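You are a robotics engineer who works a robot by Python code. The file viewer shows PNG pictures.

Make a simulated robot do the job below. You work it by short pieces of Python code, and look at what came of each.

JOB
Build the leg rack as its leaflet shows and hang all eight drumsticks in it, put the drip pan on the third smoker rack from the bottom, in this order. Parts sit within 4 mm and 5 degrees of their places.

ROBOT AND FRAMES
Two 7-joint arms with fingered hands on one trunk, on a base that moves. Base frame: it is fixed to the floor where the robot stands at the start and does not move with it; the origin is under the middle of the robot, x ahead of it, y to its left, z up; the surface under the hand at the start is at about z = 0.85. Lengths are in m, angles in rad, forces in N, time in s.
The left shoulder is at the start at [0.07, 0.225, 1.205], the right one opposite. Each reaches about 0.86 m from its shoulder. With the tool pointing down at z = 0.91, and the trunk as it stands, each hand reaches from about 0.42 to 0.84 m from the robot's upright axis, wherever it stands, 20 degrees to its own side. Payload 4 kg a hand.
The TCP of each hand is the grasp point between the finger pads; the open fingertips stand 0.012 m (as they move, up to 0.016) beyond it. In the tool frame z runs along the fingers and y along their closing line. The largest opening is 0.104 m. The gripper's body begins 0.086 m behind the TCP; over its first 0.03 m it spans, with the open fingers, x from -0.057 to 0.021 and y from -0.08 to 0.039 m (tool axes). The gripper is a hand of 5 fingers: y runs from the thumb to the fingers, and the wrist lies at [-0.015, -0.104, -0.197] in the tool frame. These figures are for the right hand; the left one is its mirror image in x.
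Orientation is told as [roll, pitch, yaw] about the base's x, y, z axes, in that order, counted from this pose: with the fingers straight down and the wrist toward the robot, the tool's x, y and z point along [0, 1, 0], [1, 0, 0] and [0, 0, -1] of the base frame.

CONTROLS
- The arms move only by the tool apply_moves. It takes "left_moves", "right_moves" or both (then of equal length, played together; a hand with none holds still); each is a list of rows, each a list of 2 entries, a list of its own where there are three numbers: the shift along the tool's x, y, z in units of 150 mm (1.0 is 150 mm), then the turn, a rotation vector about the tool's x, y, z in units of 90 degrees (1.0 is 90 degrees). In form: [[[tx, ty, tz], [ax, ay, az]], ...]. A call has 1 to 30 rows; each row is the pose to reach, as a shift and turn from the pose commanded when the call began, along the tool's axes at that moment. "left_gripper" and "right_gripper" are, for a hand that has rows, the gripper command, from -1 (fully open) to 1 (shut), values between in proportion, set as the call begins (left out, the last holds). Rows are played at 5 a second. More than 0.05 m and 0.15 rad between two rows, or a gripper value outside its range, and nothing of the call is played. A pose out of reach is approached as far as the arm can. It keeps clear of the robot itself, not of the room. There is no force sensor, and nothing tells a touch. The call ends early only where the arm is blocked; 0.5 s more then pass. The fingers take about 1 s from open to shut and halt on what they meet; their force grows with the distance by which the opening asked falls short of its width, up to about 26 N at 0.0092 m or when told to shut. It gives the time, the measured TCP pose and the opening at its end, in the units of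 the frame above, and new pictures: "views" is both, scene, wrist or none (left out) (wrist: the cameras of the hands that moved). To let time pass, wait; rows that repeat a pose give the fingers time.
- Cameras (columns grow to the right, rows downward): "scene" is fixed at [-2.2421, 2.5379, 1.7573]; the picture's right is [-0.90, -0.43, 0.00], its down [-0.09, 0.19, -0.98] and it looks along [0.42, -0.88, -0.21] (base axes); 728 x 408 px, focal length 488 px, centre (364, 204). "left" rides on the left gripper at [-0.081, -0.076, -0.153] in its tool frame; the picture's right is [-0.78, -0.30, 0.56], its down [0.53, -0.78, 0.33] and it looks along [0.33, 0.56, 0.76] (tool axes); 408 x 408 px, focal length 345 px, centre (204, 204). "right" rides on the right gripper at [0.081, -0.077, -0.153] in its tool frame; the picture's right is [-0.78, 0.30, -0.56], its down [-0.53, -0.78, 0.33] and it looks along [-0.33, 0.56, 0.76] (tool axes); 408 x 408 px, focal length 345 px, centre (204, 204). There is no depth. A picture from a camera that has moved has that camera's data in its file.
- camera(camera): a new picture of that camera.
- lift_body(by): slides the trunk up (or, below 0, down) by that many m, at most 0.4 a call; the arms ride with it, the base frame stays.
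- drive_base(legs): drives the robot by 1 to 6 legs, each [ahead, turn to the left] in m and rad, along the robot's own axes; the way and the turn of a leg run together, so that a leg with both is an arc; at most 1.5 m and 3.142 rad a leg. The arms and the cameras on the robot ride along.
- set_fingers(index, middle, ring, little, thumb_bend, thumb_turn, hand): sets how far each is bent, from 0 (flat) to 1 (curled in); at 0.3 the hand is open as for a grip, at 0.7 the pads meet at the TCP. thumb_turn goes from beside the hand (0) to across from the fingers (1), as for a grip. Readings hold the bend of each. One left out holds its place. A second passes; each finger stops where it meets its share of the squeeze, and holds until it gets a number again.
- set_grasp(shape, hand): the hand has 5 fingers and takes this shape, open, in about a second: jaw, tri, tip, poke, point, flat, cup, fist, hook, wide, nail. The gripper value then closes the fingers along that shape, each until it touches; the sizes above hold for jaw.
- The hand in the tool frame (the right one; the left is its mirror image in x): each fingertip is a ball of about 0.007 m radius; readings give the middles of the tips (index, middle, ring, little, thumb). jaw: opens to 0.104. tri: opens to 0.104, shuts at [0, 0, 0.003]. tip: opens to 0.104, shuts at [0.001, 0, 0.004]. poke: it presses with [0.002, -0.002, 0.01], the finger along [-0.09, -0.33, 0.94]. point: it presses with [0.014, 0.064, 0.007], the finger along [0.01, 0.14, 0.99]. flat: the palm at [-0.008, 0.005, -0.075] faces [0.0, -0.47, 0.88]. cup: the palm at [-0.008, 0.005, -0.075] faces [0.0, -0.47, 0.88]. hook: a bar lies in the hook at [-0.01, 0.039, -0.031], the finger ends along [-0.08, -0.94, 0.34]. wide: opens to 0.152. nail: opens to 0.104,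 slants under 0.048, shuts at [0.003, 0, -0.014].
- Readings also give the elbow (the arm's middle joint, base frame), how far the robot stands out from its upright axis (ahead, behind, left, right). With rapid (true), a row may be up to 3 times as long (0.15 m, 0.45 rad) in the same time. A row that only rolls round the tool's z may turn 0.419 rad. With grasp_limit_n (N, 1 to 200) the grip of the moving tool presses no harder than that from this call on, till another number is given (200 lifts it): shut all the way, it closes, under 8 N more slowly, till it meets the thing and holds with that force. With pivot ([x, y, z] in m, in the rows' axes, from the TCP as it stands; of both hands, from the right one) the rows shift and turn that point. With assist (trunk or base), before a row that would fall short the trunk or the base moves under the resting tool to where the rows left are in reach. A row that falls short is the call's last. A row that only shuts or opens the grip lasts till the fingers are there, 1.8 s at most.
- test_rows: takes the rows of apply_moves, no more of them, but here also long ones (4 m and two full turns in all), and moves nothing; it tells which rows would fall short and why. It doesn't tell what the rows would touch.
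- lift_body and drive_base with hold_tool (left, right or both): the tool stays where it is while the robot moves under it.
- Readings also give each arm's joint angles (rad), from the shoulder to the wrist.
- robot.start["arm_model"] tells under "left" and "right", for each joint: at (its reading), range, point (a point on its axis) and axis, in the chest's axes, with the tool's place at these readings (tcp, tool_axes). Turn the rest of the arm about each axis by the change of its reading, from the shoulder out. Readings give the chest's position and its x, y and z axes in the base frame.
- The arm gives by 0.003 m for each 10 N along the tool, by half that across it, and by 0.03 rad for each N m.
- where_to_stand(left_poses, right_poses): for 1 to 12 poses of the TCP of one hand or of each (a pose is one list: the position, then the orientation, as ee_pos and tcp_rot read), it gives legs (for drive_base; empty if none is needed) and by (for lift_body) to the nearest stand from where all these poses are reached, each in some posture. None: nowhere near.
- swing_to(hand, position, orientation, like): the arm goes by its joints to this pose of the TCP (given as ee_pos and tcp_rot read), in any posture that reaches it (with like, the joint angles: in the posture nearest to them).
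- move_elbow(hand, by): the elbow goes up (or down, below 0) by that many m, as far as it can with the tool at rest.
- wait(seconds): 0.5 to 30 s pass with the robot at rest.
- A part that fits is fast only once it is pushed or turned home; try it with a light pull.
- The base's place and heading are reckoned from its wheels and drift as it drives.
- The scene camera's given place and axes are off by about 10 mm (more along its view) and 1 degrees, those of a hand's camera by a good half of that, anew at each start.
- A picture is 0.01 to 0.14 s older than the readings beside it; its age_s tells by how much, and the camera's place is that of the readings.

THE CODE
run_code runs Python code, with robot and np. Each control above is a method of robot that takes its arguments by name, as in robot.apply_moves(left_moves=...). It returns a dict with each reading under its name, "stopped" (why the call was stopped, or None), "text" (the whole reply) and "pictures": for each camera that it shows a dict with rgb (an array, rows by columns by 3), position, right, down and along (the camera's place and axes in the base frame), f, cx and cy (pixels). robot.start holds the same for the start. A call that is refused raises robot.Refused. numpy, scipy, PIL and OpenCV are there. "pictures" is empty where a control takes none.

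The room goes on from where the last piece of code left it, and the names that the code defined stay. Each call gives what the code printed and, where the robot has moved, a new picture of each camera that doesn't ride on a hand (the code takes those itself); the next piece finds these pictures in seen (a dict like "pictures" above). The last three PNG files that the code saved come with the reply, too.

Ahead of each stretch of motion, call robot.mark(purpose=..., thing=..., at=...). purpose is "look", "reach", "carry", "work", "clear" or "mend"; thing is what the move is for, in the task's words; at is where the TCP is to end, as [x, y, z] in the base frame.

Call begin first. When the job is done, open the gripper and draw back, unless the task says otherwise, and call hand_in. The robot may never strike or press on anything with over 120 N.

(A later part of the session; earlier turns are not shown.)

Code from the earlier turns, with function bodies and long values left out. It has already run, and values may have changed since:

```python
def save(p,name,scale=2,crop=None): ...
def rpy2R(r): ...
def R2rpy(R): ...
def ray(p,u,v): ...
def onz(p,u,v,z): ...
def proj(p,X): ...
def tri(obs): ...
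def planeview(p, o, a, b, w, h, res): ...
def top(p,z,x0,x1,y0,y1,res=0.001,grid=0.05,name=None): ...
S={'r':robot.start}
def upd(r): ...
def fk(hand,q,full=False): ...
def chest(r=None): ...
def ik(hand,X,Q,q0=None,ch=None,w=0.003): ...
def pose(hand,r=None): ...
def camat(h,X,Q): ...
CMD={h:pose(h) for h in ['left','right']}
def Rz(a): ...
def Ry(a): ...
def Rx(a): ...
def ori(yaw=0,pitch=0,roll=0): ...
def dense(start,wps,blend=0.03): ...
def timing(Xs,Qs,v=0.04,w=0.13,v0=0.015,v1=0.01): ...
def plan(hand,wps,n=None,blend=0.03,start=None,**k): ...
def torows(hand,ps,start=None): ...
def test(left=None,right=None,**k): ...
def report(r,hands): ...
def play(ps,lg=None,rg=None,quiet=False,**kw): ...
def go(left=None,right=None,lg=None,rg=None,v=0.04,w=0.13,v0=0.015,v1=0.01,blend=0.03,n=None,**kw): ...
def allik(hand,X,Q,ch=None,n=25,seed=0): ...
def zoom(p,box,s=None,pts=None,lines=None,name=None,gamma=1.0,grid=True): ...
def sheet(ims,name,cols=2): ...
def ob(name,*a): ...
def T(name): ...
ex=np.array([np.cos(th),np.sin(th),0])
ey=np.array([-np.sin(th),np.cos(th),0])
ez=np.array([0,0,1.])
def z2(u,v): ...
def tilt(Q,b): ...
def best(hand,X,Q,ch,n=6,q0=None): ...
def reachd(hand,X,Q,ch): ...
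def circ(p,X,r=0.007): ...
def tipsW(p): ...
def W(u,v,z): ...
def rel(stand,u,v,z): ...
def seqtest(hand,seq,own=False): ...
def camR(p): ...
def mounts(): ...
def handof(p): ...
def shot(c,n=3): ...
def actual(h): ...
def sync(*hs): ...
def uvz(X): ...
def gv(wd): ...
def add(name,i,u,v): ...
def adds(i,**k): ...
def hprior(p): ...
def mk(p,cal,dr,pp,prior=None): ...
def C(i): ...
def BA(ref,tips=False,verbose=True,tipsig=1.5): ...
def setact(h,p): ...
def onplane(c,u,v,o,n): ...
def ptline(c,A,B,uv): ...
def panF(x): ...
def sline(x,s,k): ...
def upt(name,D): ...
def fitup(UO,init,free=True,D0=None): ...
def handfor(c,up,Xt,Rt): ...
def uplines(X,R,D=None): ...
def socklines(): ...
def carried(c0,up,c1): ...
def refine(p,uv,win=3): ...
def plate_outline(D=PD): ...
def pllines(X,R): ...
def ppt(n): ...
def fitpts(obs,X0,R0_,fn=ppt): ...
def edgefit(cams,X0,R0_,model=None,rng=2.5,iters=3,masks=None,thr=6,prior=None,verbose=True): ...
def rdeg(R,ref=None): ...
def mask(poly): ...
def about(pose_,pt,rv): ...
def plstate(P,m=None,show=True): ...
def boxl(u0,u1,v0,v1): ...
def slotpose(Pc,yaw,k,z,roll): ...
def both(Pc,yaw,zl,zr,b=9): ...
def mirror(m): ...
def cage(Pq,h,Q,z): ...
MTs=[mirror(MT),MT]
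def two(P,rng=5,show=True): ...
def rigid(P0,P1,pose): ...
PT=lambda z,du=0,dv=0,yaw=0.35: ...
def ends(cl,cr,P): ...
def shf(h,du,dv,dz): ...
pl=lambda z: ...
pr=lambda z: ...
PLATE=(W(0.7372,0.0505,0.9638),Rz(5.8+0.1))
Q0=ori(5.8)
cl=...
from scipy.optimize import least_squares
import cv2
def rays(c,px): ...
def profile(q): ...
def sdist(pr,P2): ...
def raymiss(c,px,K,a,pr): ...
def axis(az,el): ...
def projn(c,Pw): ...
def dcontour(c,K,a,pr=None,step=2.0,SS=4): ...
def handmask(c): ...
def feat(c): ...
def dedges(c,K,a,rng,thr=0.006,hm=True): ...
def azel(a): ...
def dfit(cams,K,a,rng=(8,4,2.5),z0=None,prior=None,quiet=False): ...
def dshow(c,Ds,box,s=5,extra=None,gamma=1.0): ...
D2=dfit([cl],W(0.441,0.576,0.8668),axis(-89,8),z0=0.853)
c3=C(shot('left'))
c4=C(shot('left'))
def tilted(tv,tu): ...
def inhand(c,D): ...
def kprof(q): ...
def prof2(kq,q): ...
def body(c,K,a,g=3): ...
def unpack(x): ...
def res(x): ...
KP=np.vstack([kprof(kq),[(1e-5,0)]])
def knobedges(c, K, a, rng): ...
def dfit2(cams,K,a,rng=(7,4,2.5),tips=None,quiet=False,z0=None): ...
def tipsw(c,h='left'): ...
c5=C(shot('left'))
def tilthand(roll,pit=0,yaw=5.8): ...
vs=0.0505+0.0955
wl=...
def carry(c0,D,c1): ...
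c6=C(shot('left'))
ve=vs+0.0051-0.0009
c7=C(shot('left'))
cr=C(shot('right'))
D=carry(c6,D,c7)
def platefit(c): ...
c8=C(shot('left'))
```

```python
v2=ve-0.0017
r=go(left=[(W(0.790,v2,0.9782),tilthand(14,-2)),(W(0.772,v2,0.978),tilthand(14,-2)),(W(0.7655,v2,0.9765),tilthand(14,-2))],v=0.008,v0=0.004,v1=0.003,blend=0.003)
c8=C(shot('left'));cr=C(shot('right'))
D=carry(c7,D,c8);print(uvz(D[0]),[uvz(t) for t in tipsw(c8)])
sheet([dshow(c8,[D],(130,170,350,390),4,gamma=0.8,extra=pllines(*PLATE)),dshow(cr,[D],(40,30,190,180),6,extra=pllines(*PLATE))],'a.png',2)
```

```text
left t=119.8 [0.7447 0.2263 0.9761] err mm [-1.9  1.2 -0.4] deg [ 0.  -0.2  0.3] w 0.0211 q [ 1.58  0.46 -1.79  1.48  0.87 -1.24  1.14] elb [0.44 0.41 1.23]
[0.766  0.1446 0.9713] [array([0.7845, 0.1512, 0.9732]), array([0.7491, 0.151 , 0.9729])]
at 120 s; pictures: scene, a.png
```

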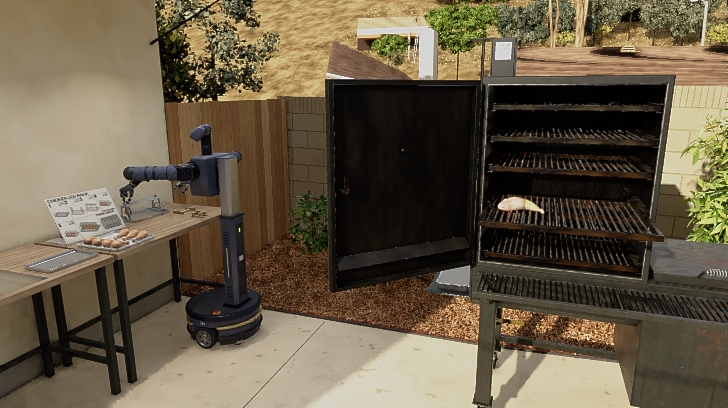

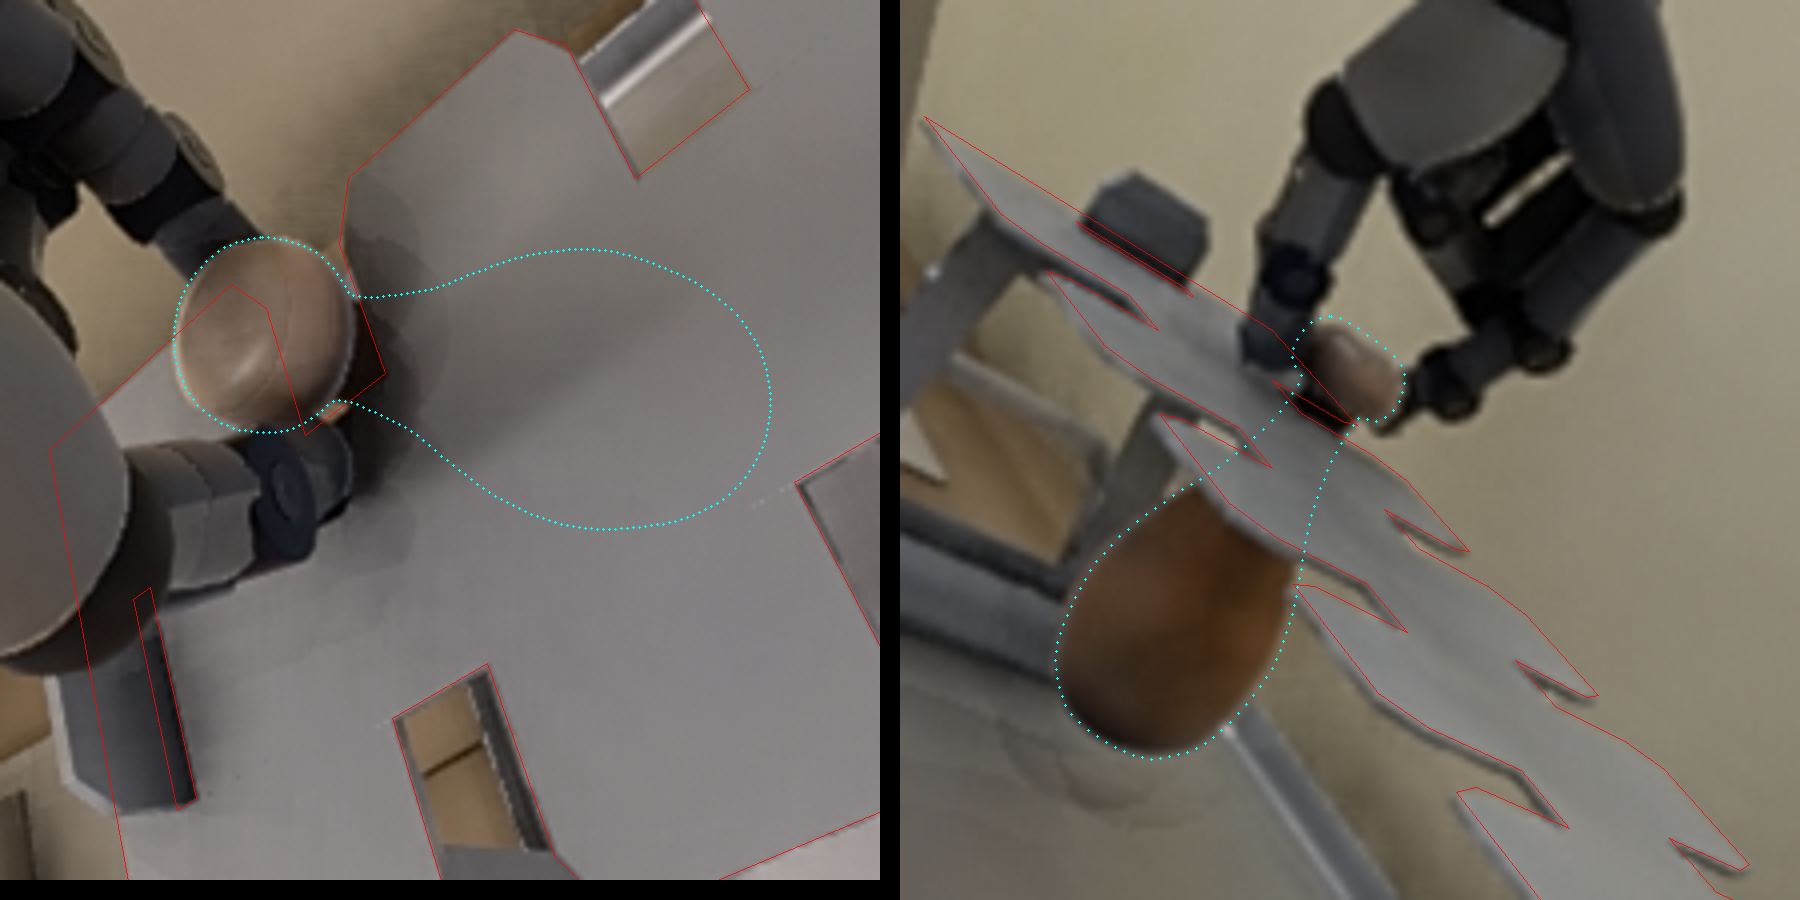

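```python
X,Q=CMD['left']
robot.mark(purpose='clear',thing='drumstick',at=[float(x) for x in X+W(0,0,0.04)])
r=play({'left':[(X+W(0,0.0005,-0.0015),Q)]*2+[(X+W(0,0.0005,0.002),Q),(X+W(0,0,0.014),Q),(X+W(-0.004,0,0.036),Q)]},lg=gv(0.044))
c9=C(shot('left'));cr=C(shot('right'))
D=(W(0.7662,vs,0.9638),-ez)
sheet([dshow(c9,[D],(160,180,380,400),4,gamma=0.8,extra=pllines(*PLATE)),dshow(cr,[D],(40,30,190,180),6,extra=pllines(*PLATE))],'a.png',2)
```

```text
left t=121.3 [0.7407 0.2263 1.0129] err mm [-1.9  1.6  0.4] deg [ 0.  -0.2  0.3] w 0.0431 q [ 1.64  0.47 -1.75  1.52  0.91 -1.3   1.11] elb [0.43 0.41 1.25]
at 121 s; pictures: scene, a.png
```

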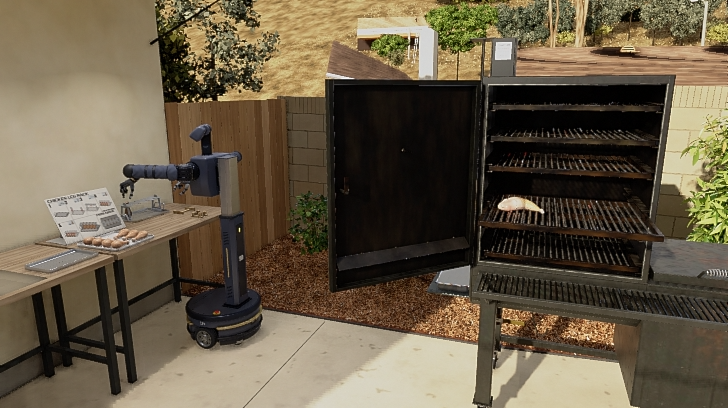

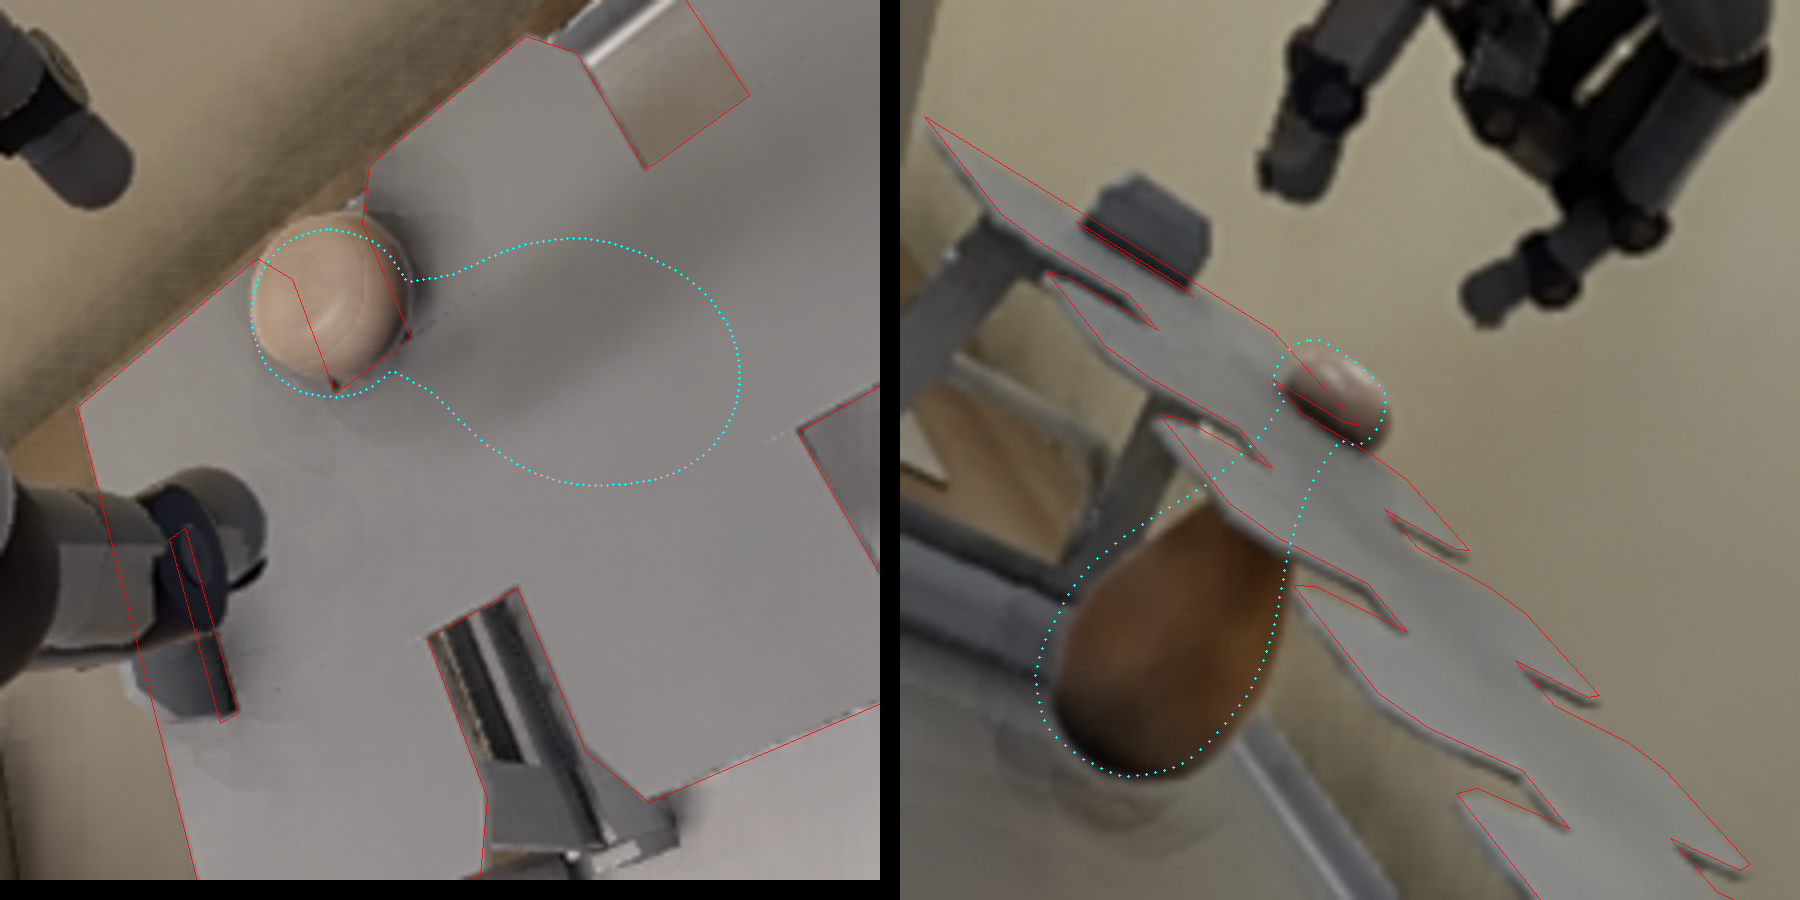

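```python
D2=dfit2([cl,c4],*D2,rng=(3,2),z0=0.853)
print(uvz(D2[0]-0.0045*D2[1]))
LC=[]
for u,cs in ((0.512,[C(2),C(5)]),(0.440,[C(2),C(5)]),(0.368,[C(2),C(5)]),(0.296,[C(5)])):
    LC.append(dfit2(cs,W(u,0.638,0.867),axis(90,8),rng=(8,4,2),z0=0.853))
sheet([dshow(C(2),LC[:3],(250,220,408,408),5),dshow(C(5),LC,(270,110,408,298),5)],'a.png',2)
```

```text
drum n [(26, 29), (27, 13)] med 0.26 under [0.4396 0.574  0.8671] az,el [-89.6   8. ]
[0.4396 0.5784 0.8665]
drum n [(22, 19), (21, 16)] med 0.50 under [0.5118 0.6356 0.8671] az,el [89.5  8. ]
drum n [(26, 22), (20, 17)] med 0.64 under [0.4401 0.6344 0.8671] az,el [90.   8.1]
drum n [(26, 16), (22, 17)] med 0.50 under [0.3677 0.6332 0.8671] az,el [90.   8.2]
drum n [(27, 3)] med 0.31 under [0.2963 0.6326 0.8671] az,el [89.9  7.9]
at 121 s; pictures: a.png
```

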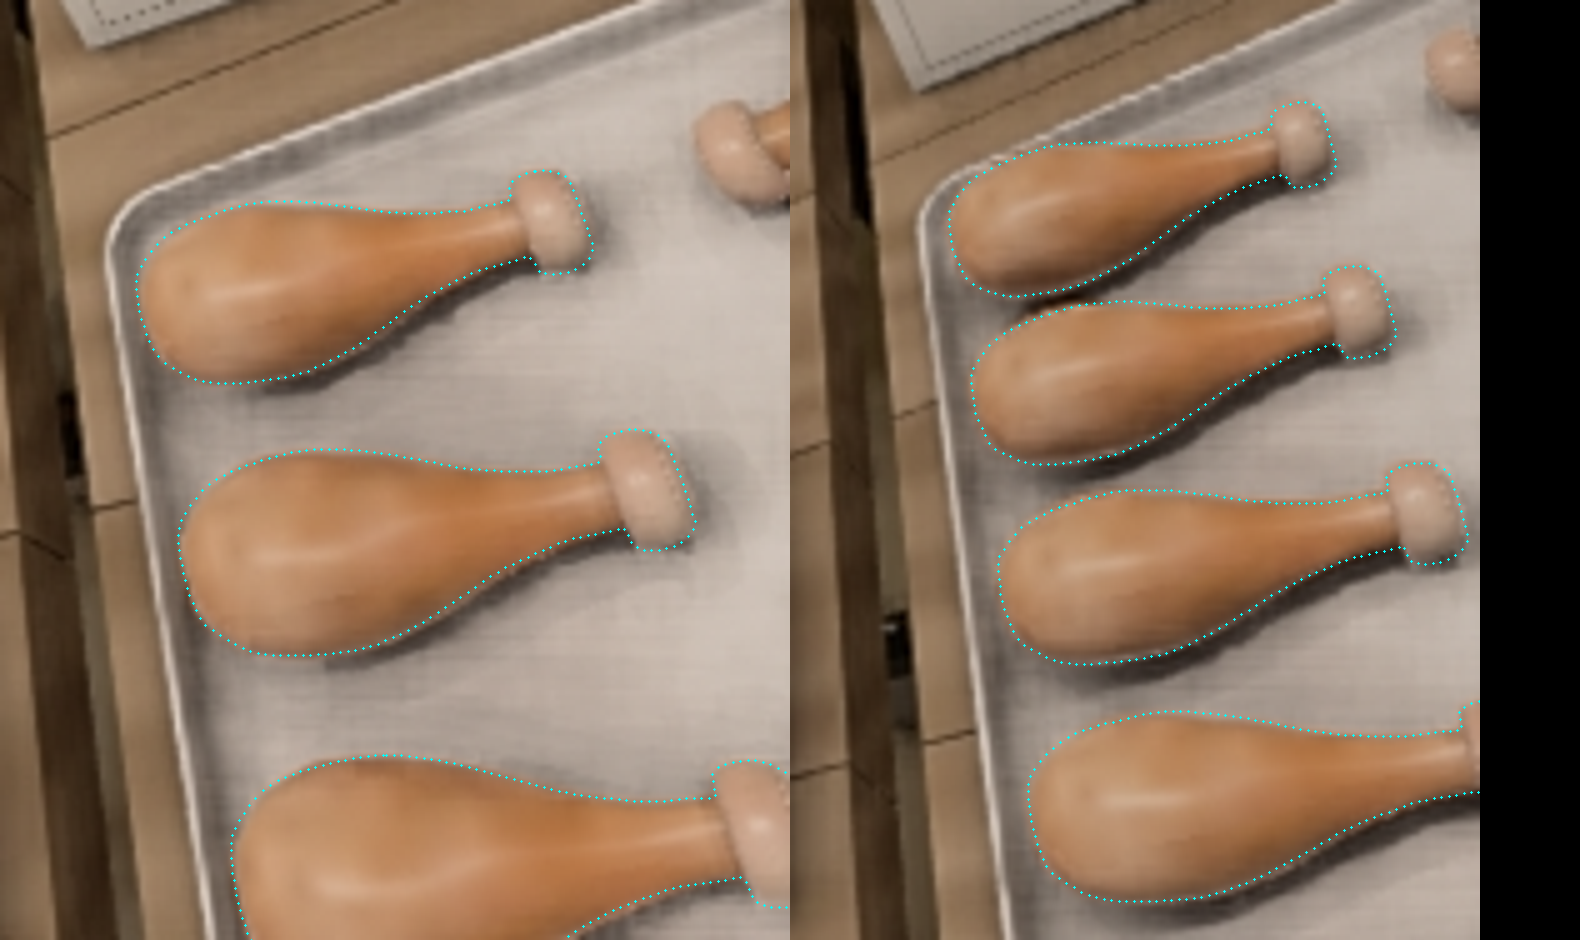

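```python
def toknob(Dk,via,bias=(0.0015,-0.001,0.001),Q=None):
    Q=Q0 if Q is None else Q
    G=Dk[0]-0.0045*Dk[1]+W(0,0,0.0035)+W(*bias)
    robot.mark(purpose='reach',thing='drumstick',at=[float(x) for x in G])
    wl=via+[(G+W(0.002,-0.012,0.075),Q),(G+W(0,0,0.025),Q),(G,Q)]
    t=test(left=wl)
    if 'every row' not in t: print(t);return None
    r=go(left=wl,lg=gv(0.044),v=0.042,v1=0.006,blend=0.025)
    c=C(shot('left'));Dn=dfit2([c],*Dk,rng=(6,3,2),z0=0.853)
    e=c['Q'].T@(Dn[0]-0.0045*Dn[1]-c['X']);print('pinch in tool',np.round(e,4))
    sheet([dshow(c,[Dn],(100,80,408,408),3)],'a.png',1)
    return c,Dn,e
out=toknob(D2,[(W(0.58,0.235,1.035),tilthand(6)),(W(0.48,0.42,1.0),Q0)])
```

```text
left t=125.5 [0.3767 0.6212 0.8709] err mm [-3.7  2.1 -0.1] deg [ 0.1 -0.3  0. ] w 0.043 q [ 1.56  1.94 -2.08  1.82  1.57 -0.43 -0.2 ] elb [0.01 0.55 1.22]
drum n [(63, 34)] med 0.24 under [0.4407 0.5755 0.867 ] az,el [-89.1   8. ]
pinch in tool [0.0009 0.0018 0.0047]
at 125 s; pictures: scene, a.png
```

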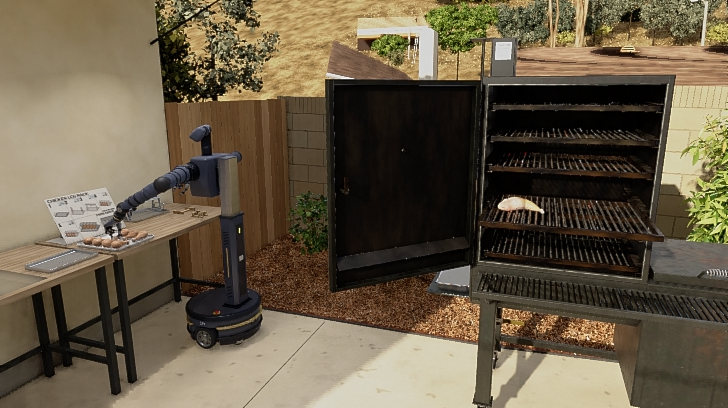

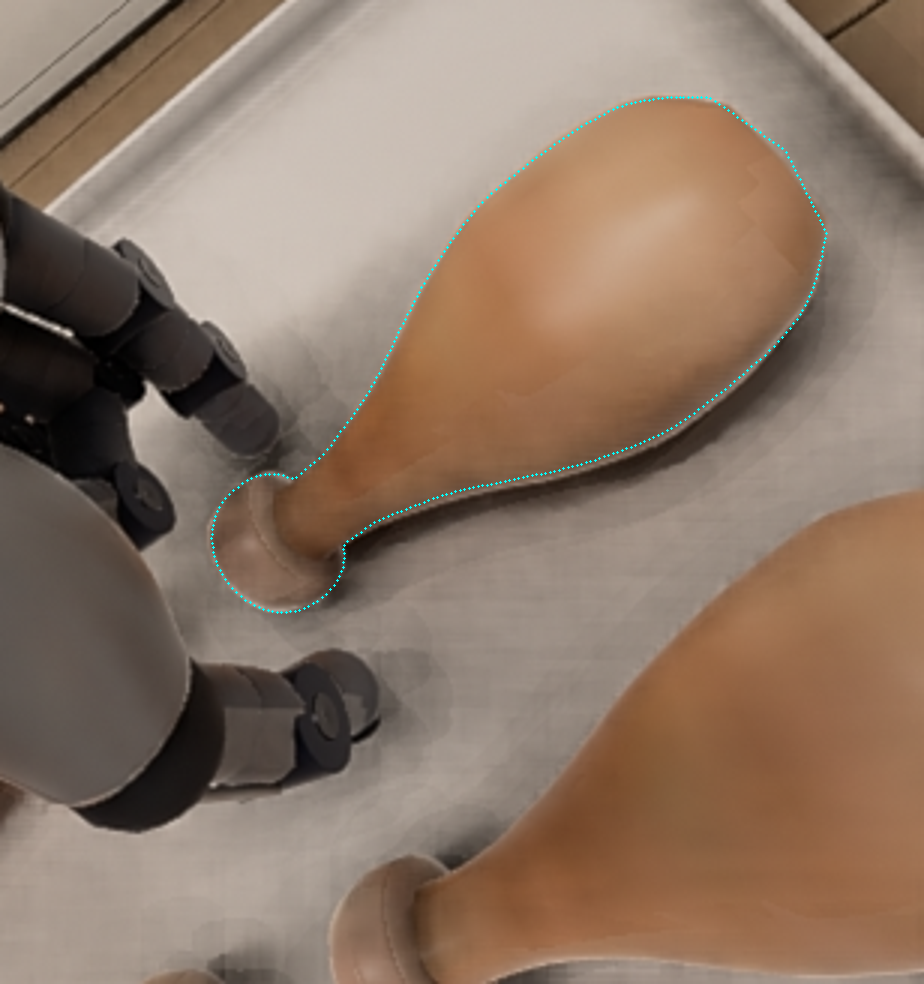

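```python
def pinchlift(e,sg,Q=None,tgt=(0.0,0.0015,0.0042),at=None):
    Q=Q0 if Q is None else Q
    d=Q@(e-np.array(tgt));X0=CMD['left'][0]+d
    r=play({'left':[(X0,Q)]},lg=1,grasp_limit_n=8)
    if not 0.021<r['left_gripper_width']<0.029: print('width off');return None
    robot.mark(purpose='carry',thing='drumstick',at=[float(x) for x in at])
    arc=[(X0+W(0,sg*a,b),Q) for a,b in ((0.001,0.012),(0.004,0.035),(0.018,0.068),(0.04,0.092),(0.058,0.108),(0.07,0.125))]
    r=go(left=arc,v=0.019,v0=0.005,v1=0.01,blend=0.01)
    c=C(shot('left'))
    D=dfit2([c],c['X']+W(0.001,sg*0.005,-0.005),tilted(sg*13,-2),rng=(10,6,3,2),tips=tipsw(c));inhand(c,D)
    sheet([dshow(c,[D],(130,170,350,390),4,gamma=0.8)],'a.png',1)
    return c,D
SL=[0.0505+k*0.0637 for k in (1.5,0.5,-0.5,-1.5)]
c,D=pinchlift(out[2],-1,at=W(0.765,SL[1],0.976))
```

```text
left t=126.1 [0.3766 0.6219 0.8695] err mm [-4.   1.9 -1. ] deg [ 0.1 -0.3  0. ] w 0.0294 q [ 1.56  1.94 -2.08  1.81  1.58 -0.42 -0.21] elb [0.01 0.55 1.22]
width off
Traceback (most recent call last):
  File "code115", line 14, in <module>
    c,D=pinchlift(out[2],-1,at=W(0.765,SL[1],0.976))
    ^^^
TypeError: cannot unpack non-iterable NoneType object
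at 126 s; pictures: scene
```

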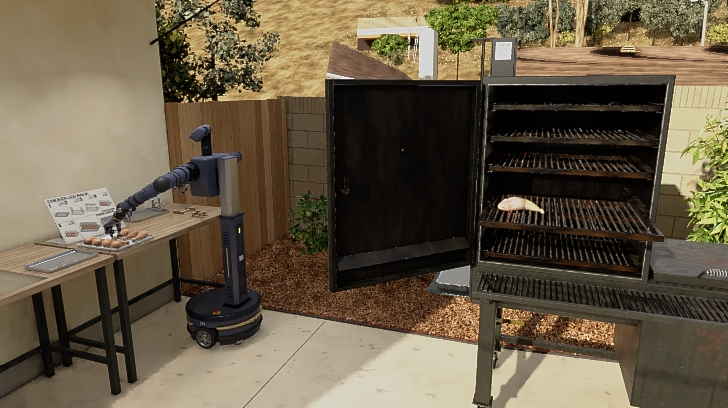

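```python
r=robot.camera(camera='left')
print({k:v for k,v in r.items() if k in('time_s','left_gripper_width','left_fingertips','left_bend')}, list(r.keys())[:6])
c=C(shot('left'))
sheet([zoom(c3,(130,180,290,340),5,gamma=0.7,grid=False),zoom(c,(130,180,290,340),5,gamma=0.7,grid=False)],'a.png',2)
```

```text
{} ['stopped', 'text', 'taken', 'pictures']
at 126 s; pictures: a.png
```

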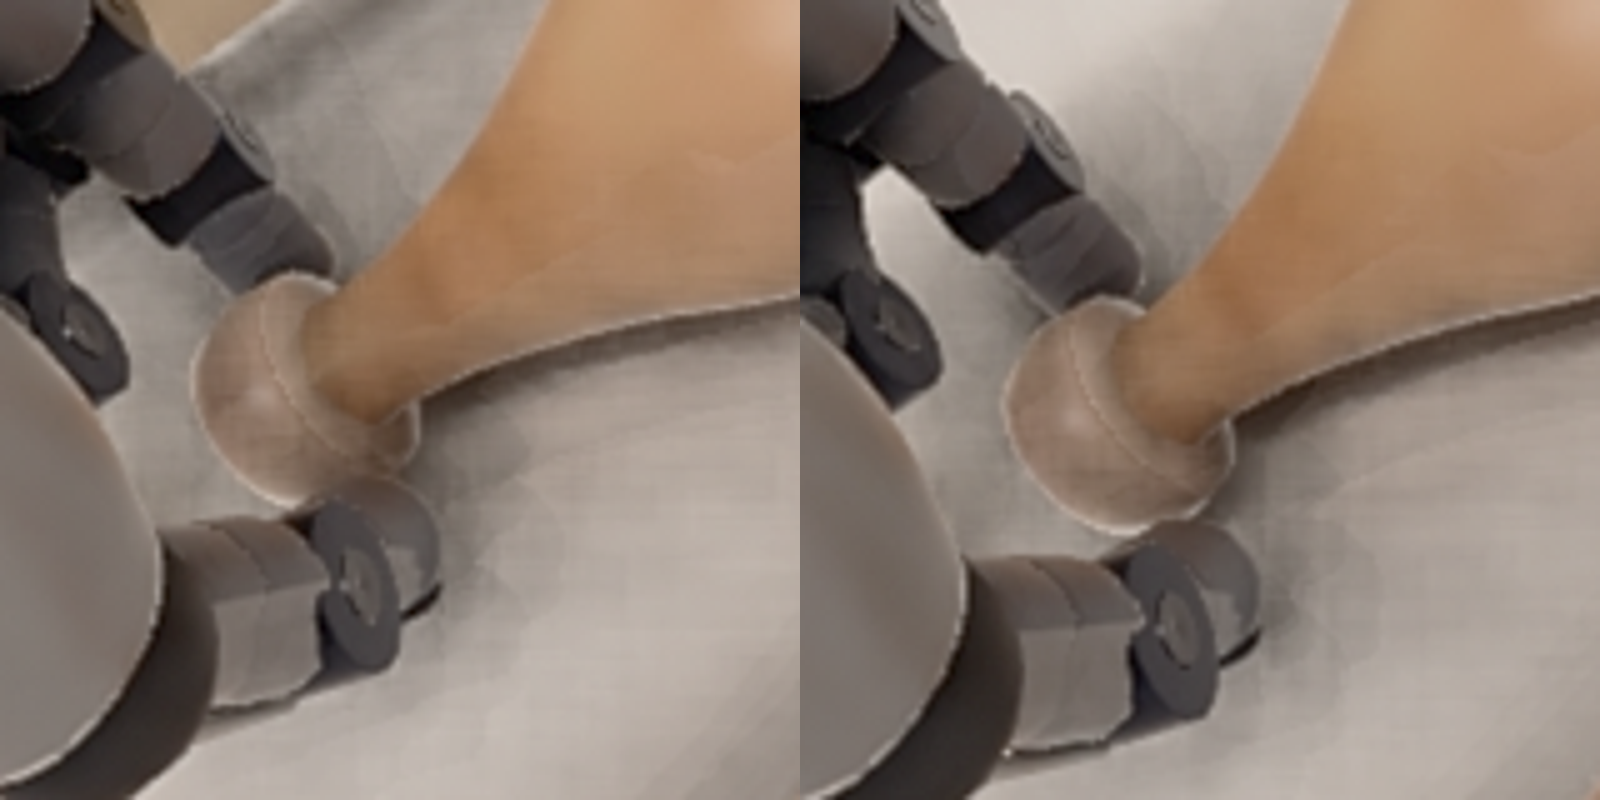

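```python
def pinchlift(e,sg,Q=None,tgt=(0.0,0.0012,0.0042),at=None,thr=0.0012):
    Q=CMD['left'][1] if Q is None else Q
    X0=CMD['left'][0].copy()
    if e is not None:
        d=e-np.array(tgt)
        if abs(d[0])>thr or abs(d[2])>0.002 or abs(d[1])>0.003:
            X0=X0+Q@d
            r=play({'left':[(X0,Q)]*5},lg=1,grasp_limit_n=8)
        else: r=play({'left':[(X0,Q)]},lg=1,grasp_limit_n=8)
    else: r=play({'left':[(X0,Q)]},lg=1,grasp_limit_n=8)
    if not 0.02<r['left_gripper_width']<0.0275: print('width off');return None,None
    robot.mark(purpose='carry',thing='drumstick',at=[float(x) for x in at])
    arc=[(X0+W(0,sg*a,b),Q) for a,b in ((0.001,0.012),(0.004,0.035),(0.018,0.068),(0.04,0.092),(0.058,0.108),(0.07,0.125))]
    r=go(left=arc,v=0.019,v0=0.005,v1=0.01,blend=0.01)
    c=C(shot('left'))
    D=dfit2([c],c['X']+W(0.001,sg*0.005,-0.005),tilted(sg*13,-2),rng=(10,6,3,2),tips=tipsw(c));inhand(c,D)
    sheet([dshow(c,[D],(130,170,350,390),4,gamma=0.8)],'a.png',1)
    return c,D
c,D=pinchlift(None,-1,at=W(0.765,SL[1],0.976))
```

```text
left t=126.9 [0.3765 0.622  0.8697] err mm [-4.1  2.  -0.8] deg [ 0.1 -0.3  0.2] w 0.0213 q [ 1.56  1.94 -2.08  1.81  1.58 -0.42 -0.21] elb [0.01 0.55 1.22]
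left t=129.2 [0.3848 0.5524 0.9949] err mm [-2.9  2.1 -0.6] deg [ 0.1 -0.3  0.2] w 0.0208 q [ 1.54  2.09 -1.68  2.18  1.43 -0.81  0.12] elb [-0.03  0.53  1.23]
drum n [(35, 43)] med 0.27 under [0.4368 0.504  0.9893] az,el [-95.9 -72.1]
tips (s,rho) mm [(np.float64(-3.6), np.float64(17.7)), (np.float64(-2.5), np.float64(18.5))] lat -4.3 lean u,v [ -1.9 -17.8] under-TCP [-0.0025 -0.0052 -0.0051] low 0.8889
at 129 s; pictures: scene, a.png
```

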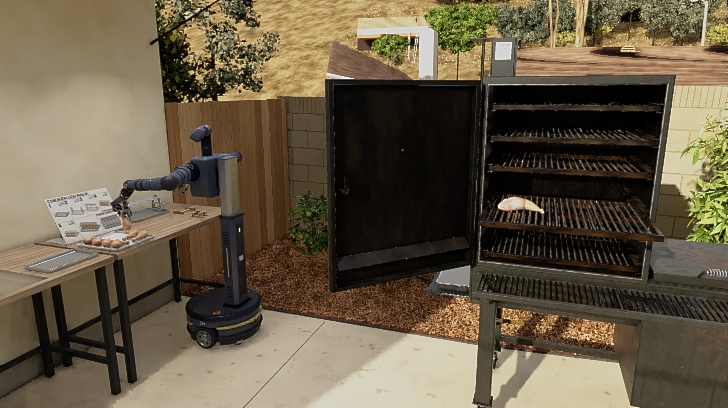

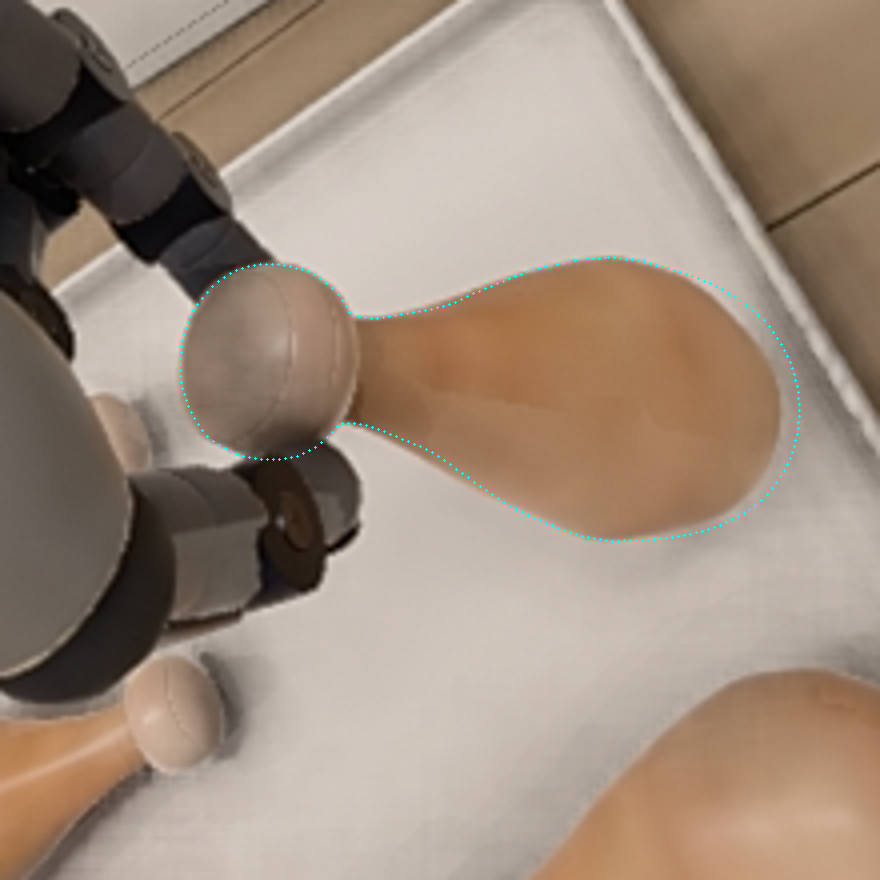

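```python
def leans(a): return np.degrees([np.arctan2(a@ex,-a[2]),np.arctan2(a@ey,-a[2])])
def handat(c,D,K,lean_u=0.0,lv=0.0,bias=(0,0.0018,0)):
    # hand pose that puts the knob's underside at K with the drumstick upright
    a1=tilted(lv,lean_u);ax=np.cross(D[1],a1);s=np.linalg.norm(ax)
    from scipy.spatial.transform import Rotation as Rot
    R=Rot.from_rotvec(ax/(s+1e-12)*np.arcsin(s)).as_matrix()
    Q=R@c['Q'];y=Q[:,1];yaw=np.degrees(np.arctan2(y@ey,y@ex))
    R=Rz(-yaw)@R;Q=R@c['Q']
    return (K-R@(D[0]-c['X'])-W(*bias),Q)
def overfar(c,D,vs,via):
    top_=handat(c,D,W(0.812,vs,1.092),2.0);mid=handat(c,D,W(0.70,vs+0.3*(0.146-vs)-0.004,1.10),1.0);low=handat(c,D,W(0.812,vs,1.064),2.0)
    wl=via+[(W(0.58,0.21,1.09),mid[1]),mid,top_,low]
    t=test(left=wl)
    if 'every row' not in t: print(t);return None,None
    r=go(left=wl,v=0.036,v0=0.012,v1=0.008,blend=0.02)
    c1=C(shot('left'));cr=C(shot('right'))
    D1=carry(c,D,c1);D1=dfit2([c1,cr],*D1,rng=(6,3,2),tips=tipsw(c1));inhand(c1,D1)
    sheet([dshow(c1,[D1],(130,170,350,390),4,gamma=0.8,extra=pllines(*PLATE)),dshow(cr,[D1],(20,0,270,250),3.5 if False else 3,extra=pllines(*PLATE))],'a.png',2)
    return c1,D1
c,D=overfar(c,D,SL[1],[(W(0.50,0.36,1.05),tilthand(7))])
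```

```text
left t=134.0 [0.801  0.1696 1.0692] err mm [-0.4  3.8 -1.4] deg [0.  0.  0.1] w 0.0179 q [ 1.62  0.19 -1.56  1.14  0.85 -1.41  0.9 ] elb [0.47 0.33 1.24]
drum n [(34, 43), (23, 16)] med 0.38 under [0.8124 0.081  1.0636] az,el [-41.6 -88.9]
tips (s,rho) mm [(np.float64(-1.0), np.float64(20.2)), (np.float64(-1.2), np.float64(16.9))] lat -6.2 lean u,v [ 0.8 -0.7] under-TCP [-0.0025 -0.0047 -0.005 ] low 0.9593
at 134 s; pictures: scene, a.png
```

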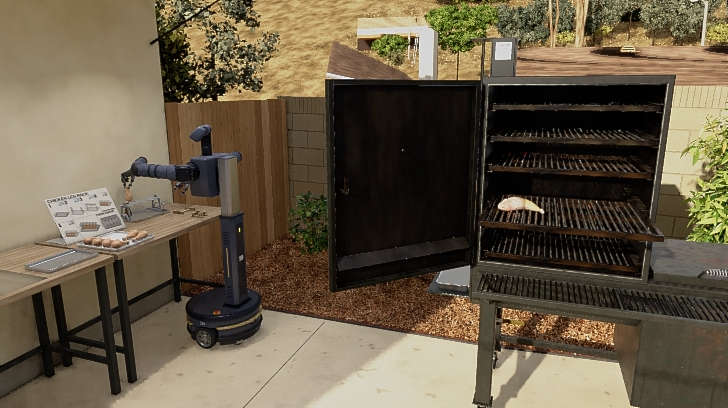

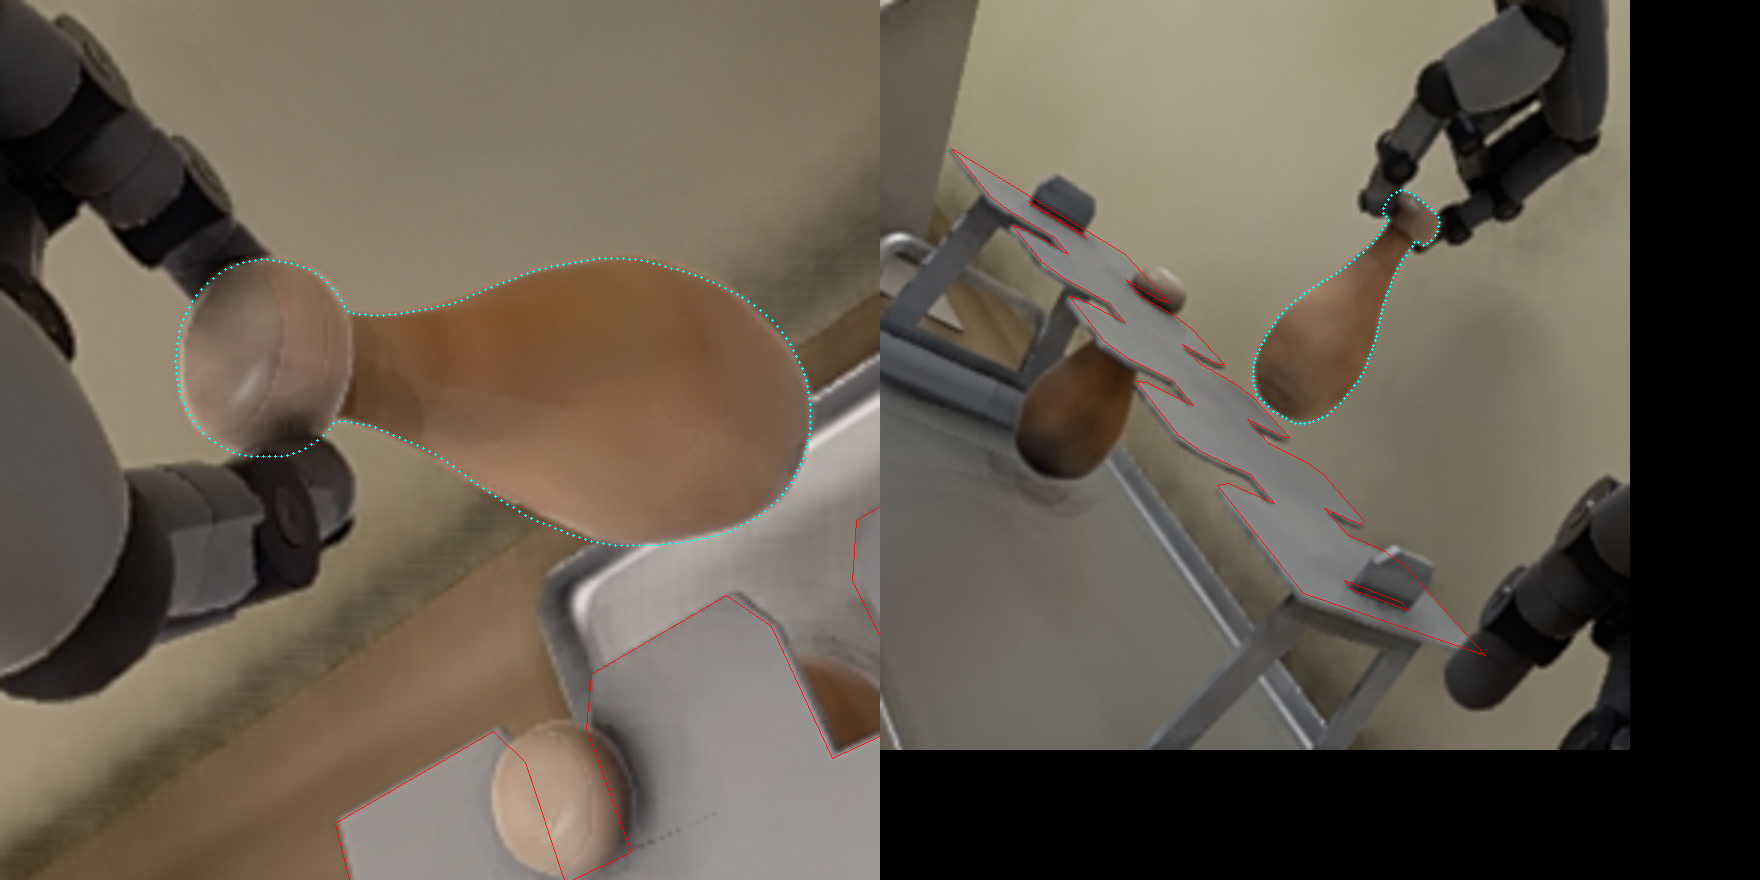

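```python
def plate_off(c):
    # offset (u,v) of the plate as this camera sees it, against PLATE
    m=MTs[0]|(cv2.dilate((feat(c)>0.075).astype(np.uint8),np.ones((9,9),np.uint8))>0) if MTs[0].dtype==bool else MTs[0]
    return m
def insert(c,D,vs,side,dv=0.0,zs=0.978,lean=0.0):
    X,Q=CMD['left'];off=uvz(X-D[0])   # commanded TCP relative to the knob's underside
    P_=lambda du,z:(W(0.7372+side*du+off[0],vs+off[1]+dv,z),Q)
    wl=[P_(0.0745,zs+0.047),P_(0.066,zs+0.014),P_(0.057,zs+0.001),P_(0.045,zs),P_(0.033,zs),P_(0.0272,zs-0.0015)]
    if X[2]<zs+0.05: wl=wl[1:]
    if X[2]<zs+0.02: wl=wl[1:]
    ps=plan('left',wl[:-3],blend=0.008,v=0.02,v0=0.008,v1=0.009) if len(wl)>3 else []
    ps=list(ps)+[P_(0.048,zs),P_(0.040,zs),P_(0.033,zs),P_(0.029,zs-0.0007),wl[-1]]
    r=play({'left':ps})
    c1=C(shot('left'));cr=C(shot('right'))
    D1=carry(c,D,c1);print('knob rel. plate',np.round(uvz(D1[0]-PLATE[0]),4),'slot',round(vs-0.0505,4),[uvz(t) for t in tipsw(c1)])
    sheet([dshow(c1,[D1],(130,170,350,390),4,gamma=0.8,extra=pllines(*PLATE)),dshow(cr,[D1],(20,30,240,250),4,extra=pllines(*PLATE))],'a.png',2)
    return c1,D1
c,D=insert(c,D,SL[1],1,dv=-0.0005)
```

```text
left t=136.5 [0.7528 0.1638 0.9755] err mm [-0.8  2.  -1. ] deg [ 0.  -0.1  0.2] w 0.0203 q [ 1.51  0.27 -1.67  1.39  0.74 -1.41  1.14] elb [0.46 0.36 1.2 ]
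knob rel. plate [0.0264 0.0305 0.0073] slot 0.0319 [array([0.7812, 0.0866, 0.9733]), array([0.7471, 0.0865, 0.9728])]
at 137 s; pictures: scene, a.png
```

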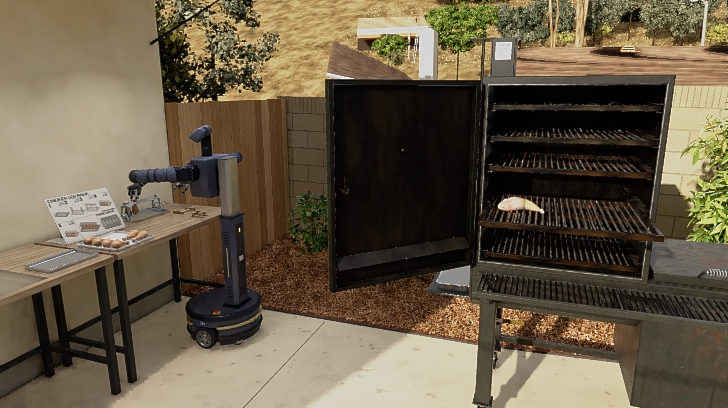

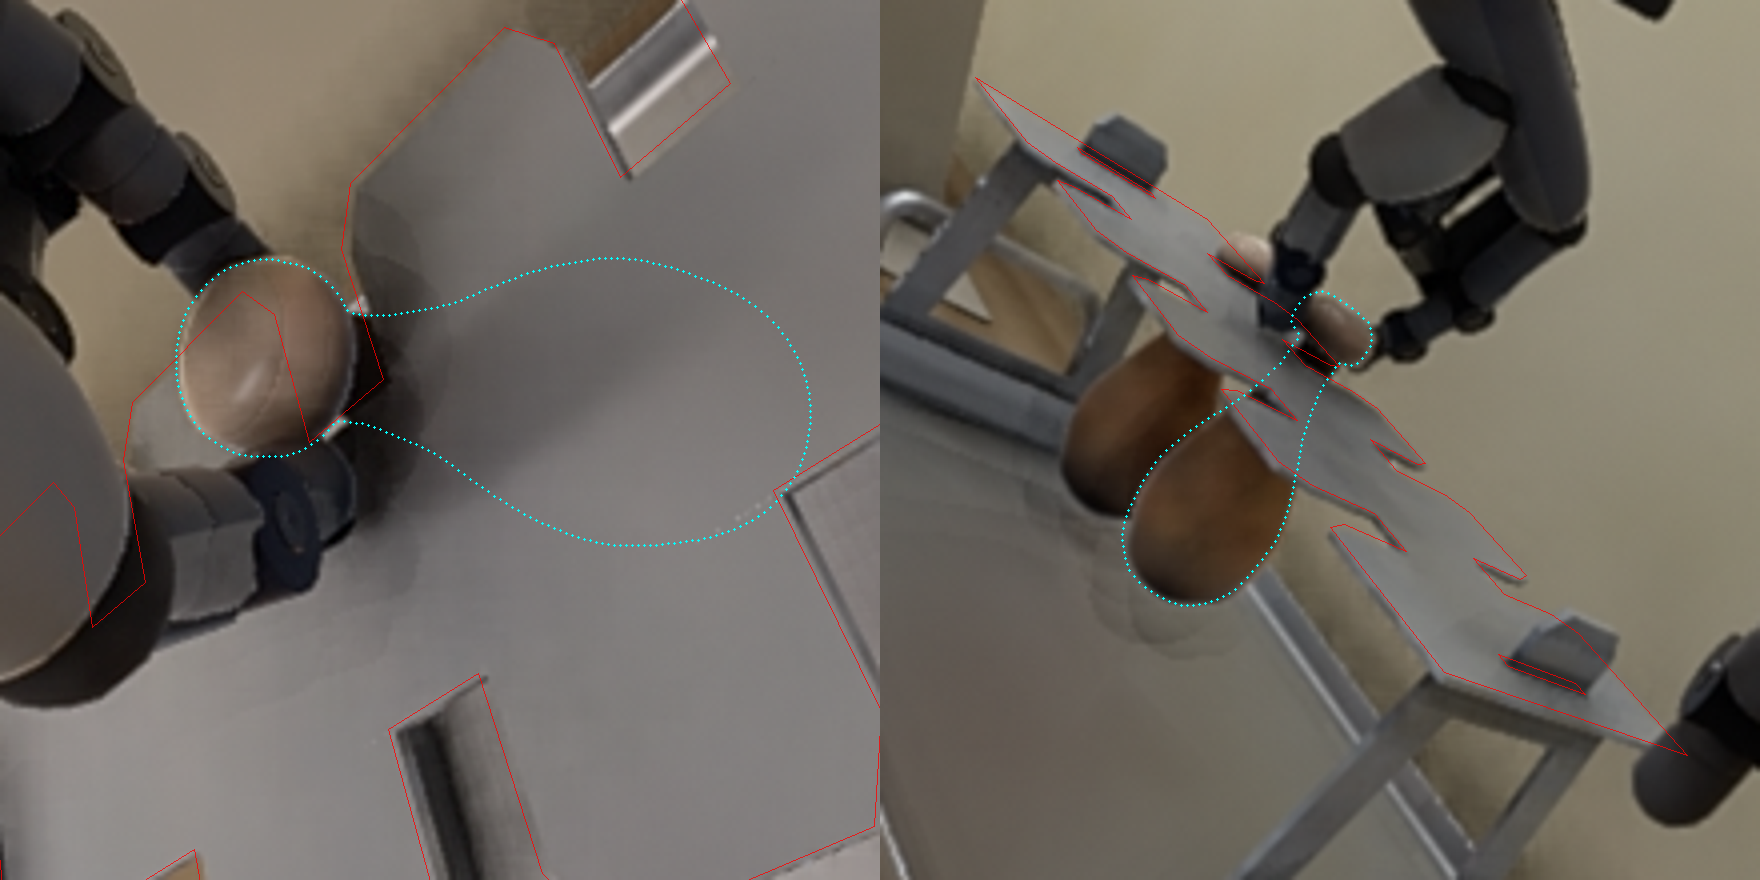

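```python
HUNG=[]
def release(vs,side):
    X,Q=CMD['left']
    robot.mark(purpose='clear',thing='drumstick',at=[float(x) for x in X+W(-0.004,0,0.036)])
    r=play({'left':[(X+W(0,0,-0.001),Q)]*2+[(X+W(0,0,0.003),Q),(X+W(0,0,0.015),Q),(X+W(-0.004,0,0.036),Q)]},lg=gv(0.044))
    c=C(shot('left'));cr=C(shot('right'))
    K=W(0.7372+side*0.030,vs,0.9638)
    for g in (7,4,2):
        kn=knobedges(c,K,-ez,g);f=least_squares(lambda x:raymiss(c,kn,K+W(x[0],x[1],0)*0.001,-ez,KP)*1000,[0,0],loss='soft_l1',f_scale=0.5);K=K+W(f.x[0],f.x[1],0)*0.001
    print('hung at (rel. plate)',np.round(uvz(K-PLATE[0]),4))
    sheet([dshow(c,[(K,-ez)],(160,180,380,400),4,gamma=0.8,extra=pllines(*PLATE)),dshow(cr,[(K,-ez)],(20,30,240,250),4,extra=pllines(*PLATE))],'b.png',2)
    HUNG.append(K);return abs(abs(uvz(K-PLATE[0])[0])-0.03)<0.005
ok=release(SL[1],1)
if ok:
    out=toknob((W(0.3685,0.574,0.867),axis(-89.3,8)),[(W(0.58,0.22,1.03),tilthand(7)),(W(0.43,0.43,0.995),Q0)],bias=(0.0025,-0.0008,0.0005))
```

```text
left t=138.8 [0.7503 0.1622 1.0128] err mm [0.7 0.8 0.3] deg [ 0.  -0.1  0.1] w 0.0452 q [ 1.55  0.28 -1.63  1.42  0.78 -1.47  1.11] elb [0.46 0.36 1.21]
hung at (rel. plate) [0.029  0.0301 0.    ]
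left t=143.5 [0.3091 0.6128 0.8691] err mm [-1.6  0.6 -1.3] deg [ 0.1 -0.3 -0. ] w 0.0449 q [ 1.5   2.12 -2.08  1.9   1.7  -0.39 -0.43] elb [-0.05  0.52  1.23]
drum n [(63, 35)] med 0.23 under [0.3679 0.5734 0.8668] az,el [-89.3   8.2]
pinch in tool [ 0.0014 -0.0019  0.0028]
at 143 s; pictures: scene, b.png, a.png
```

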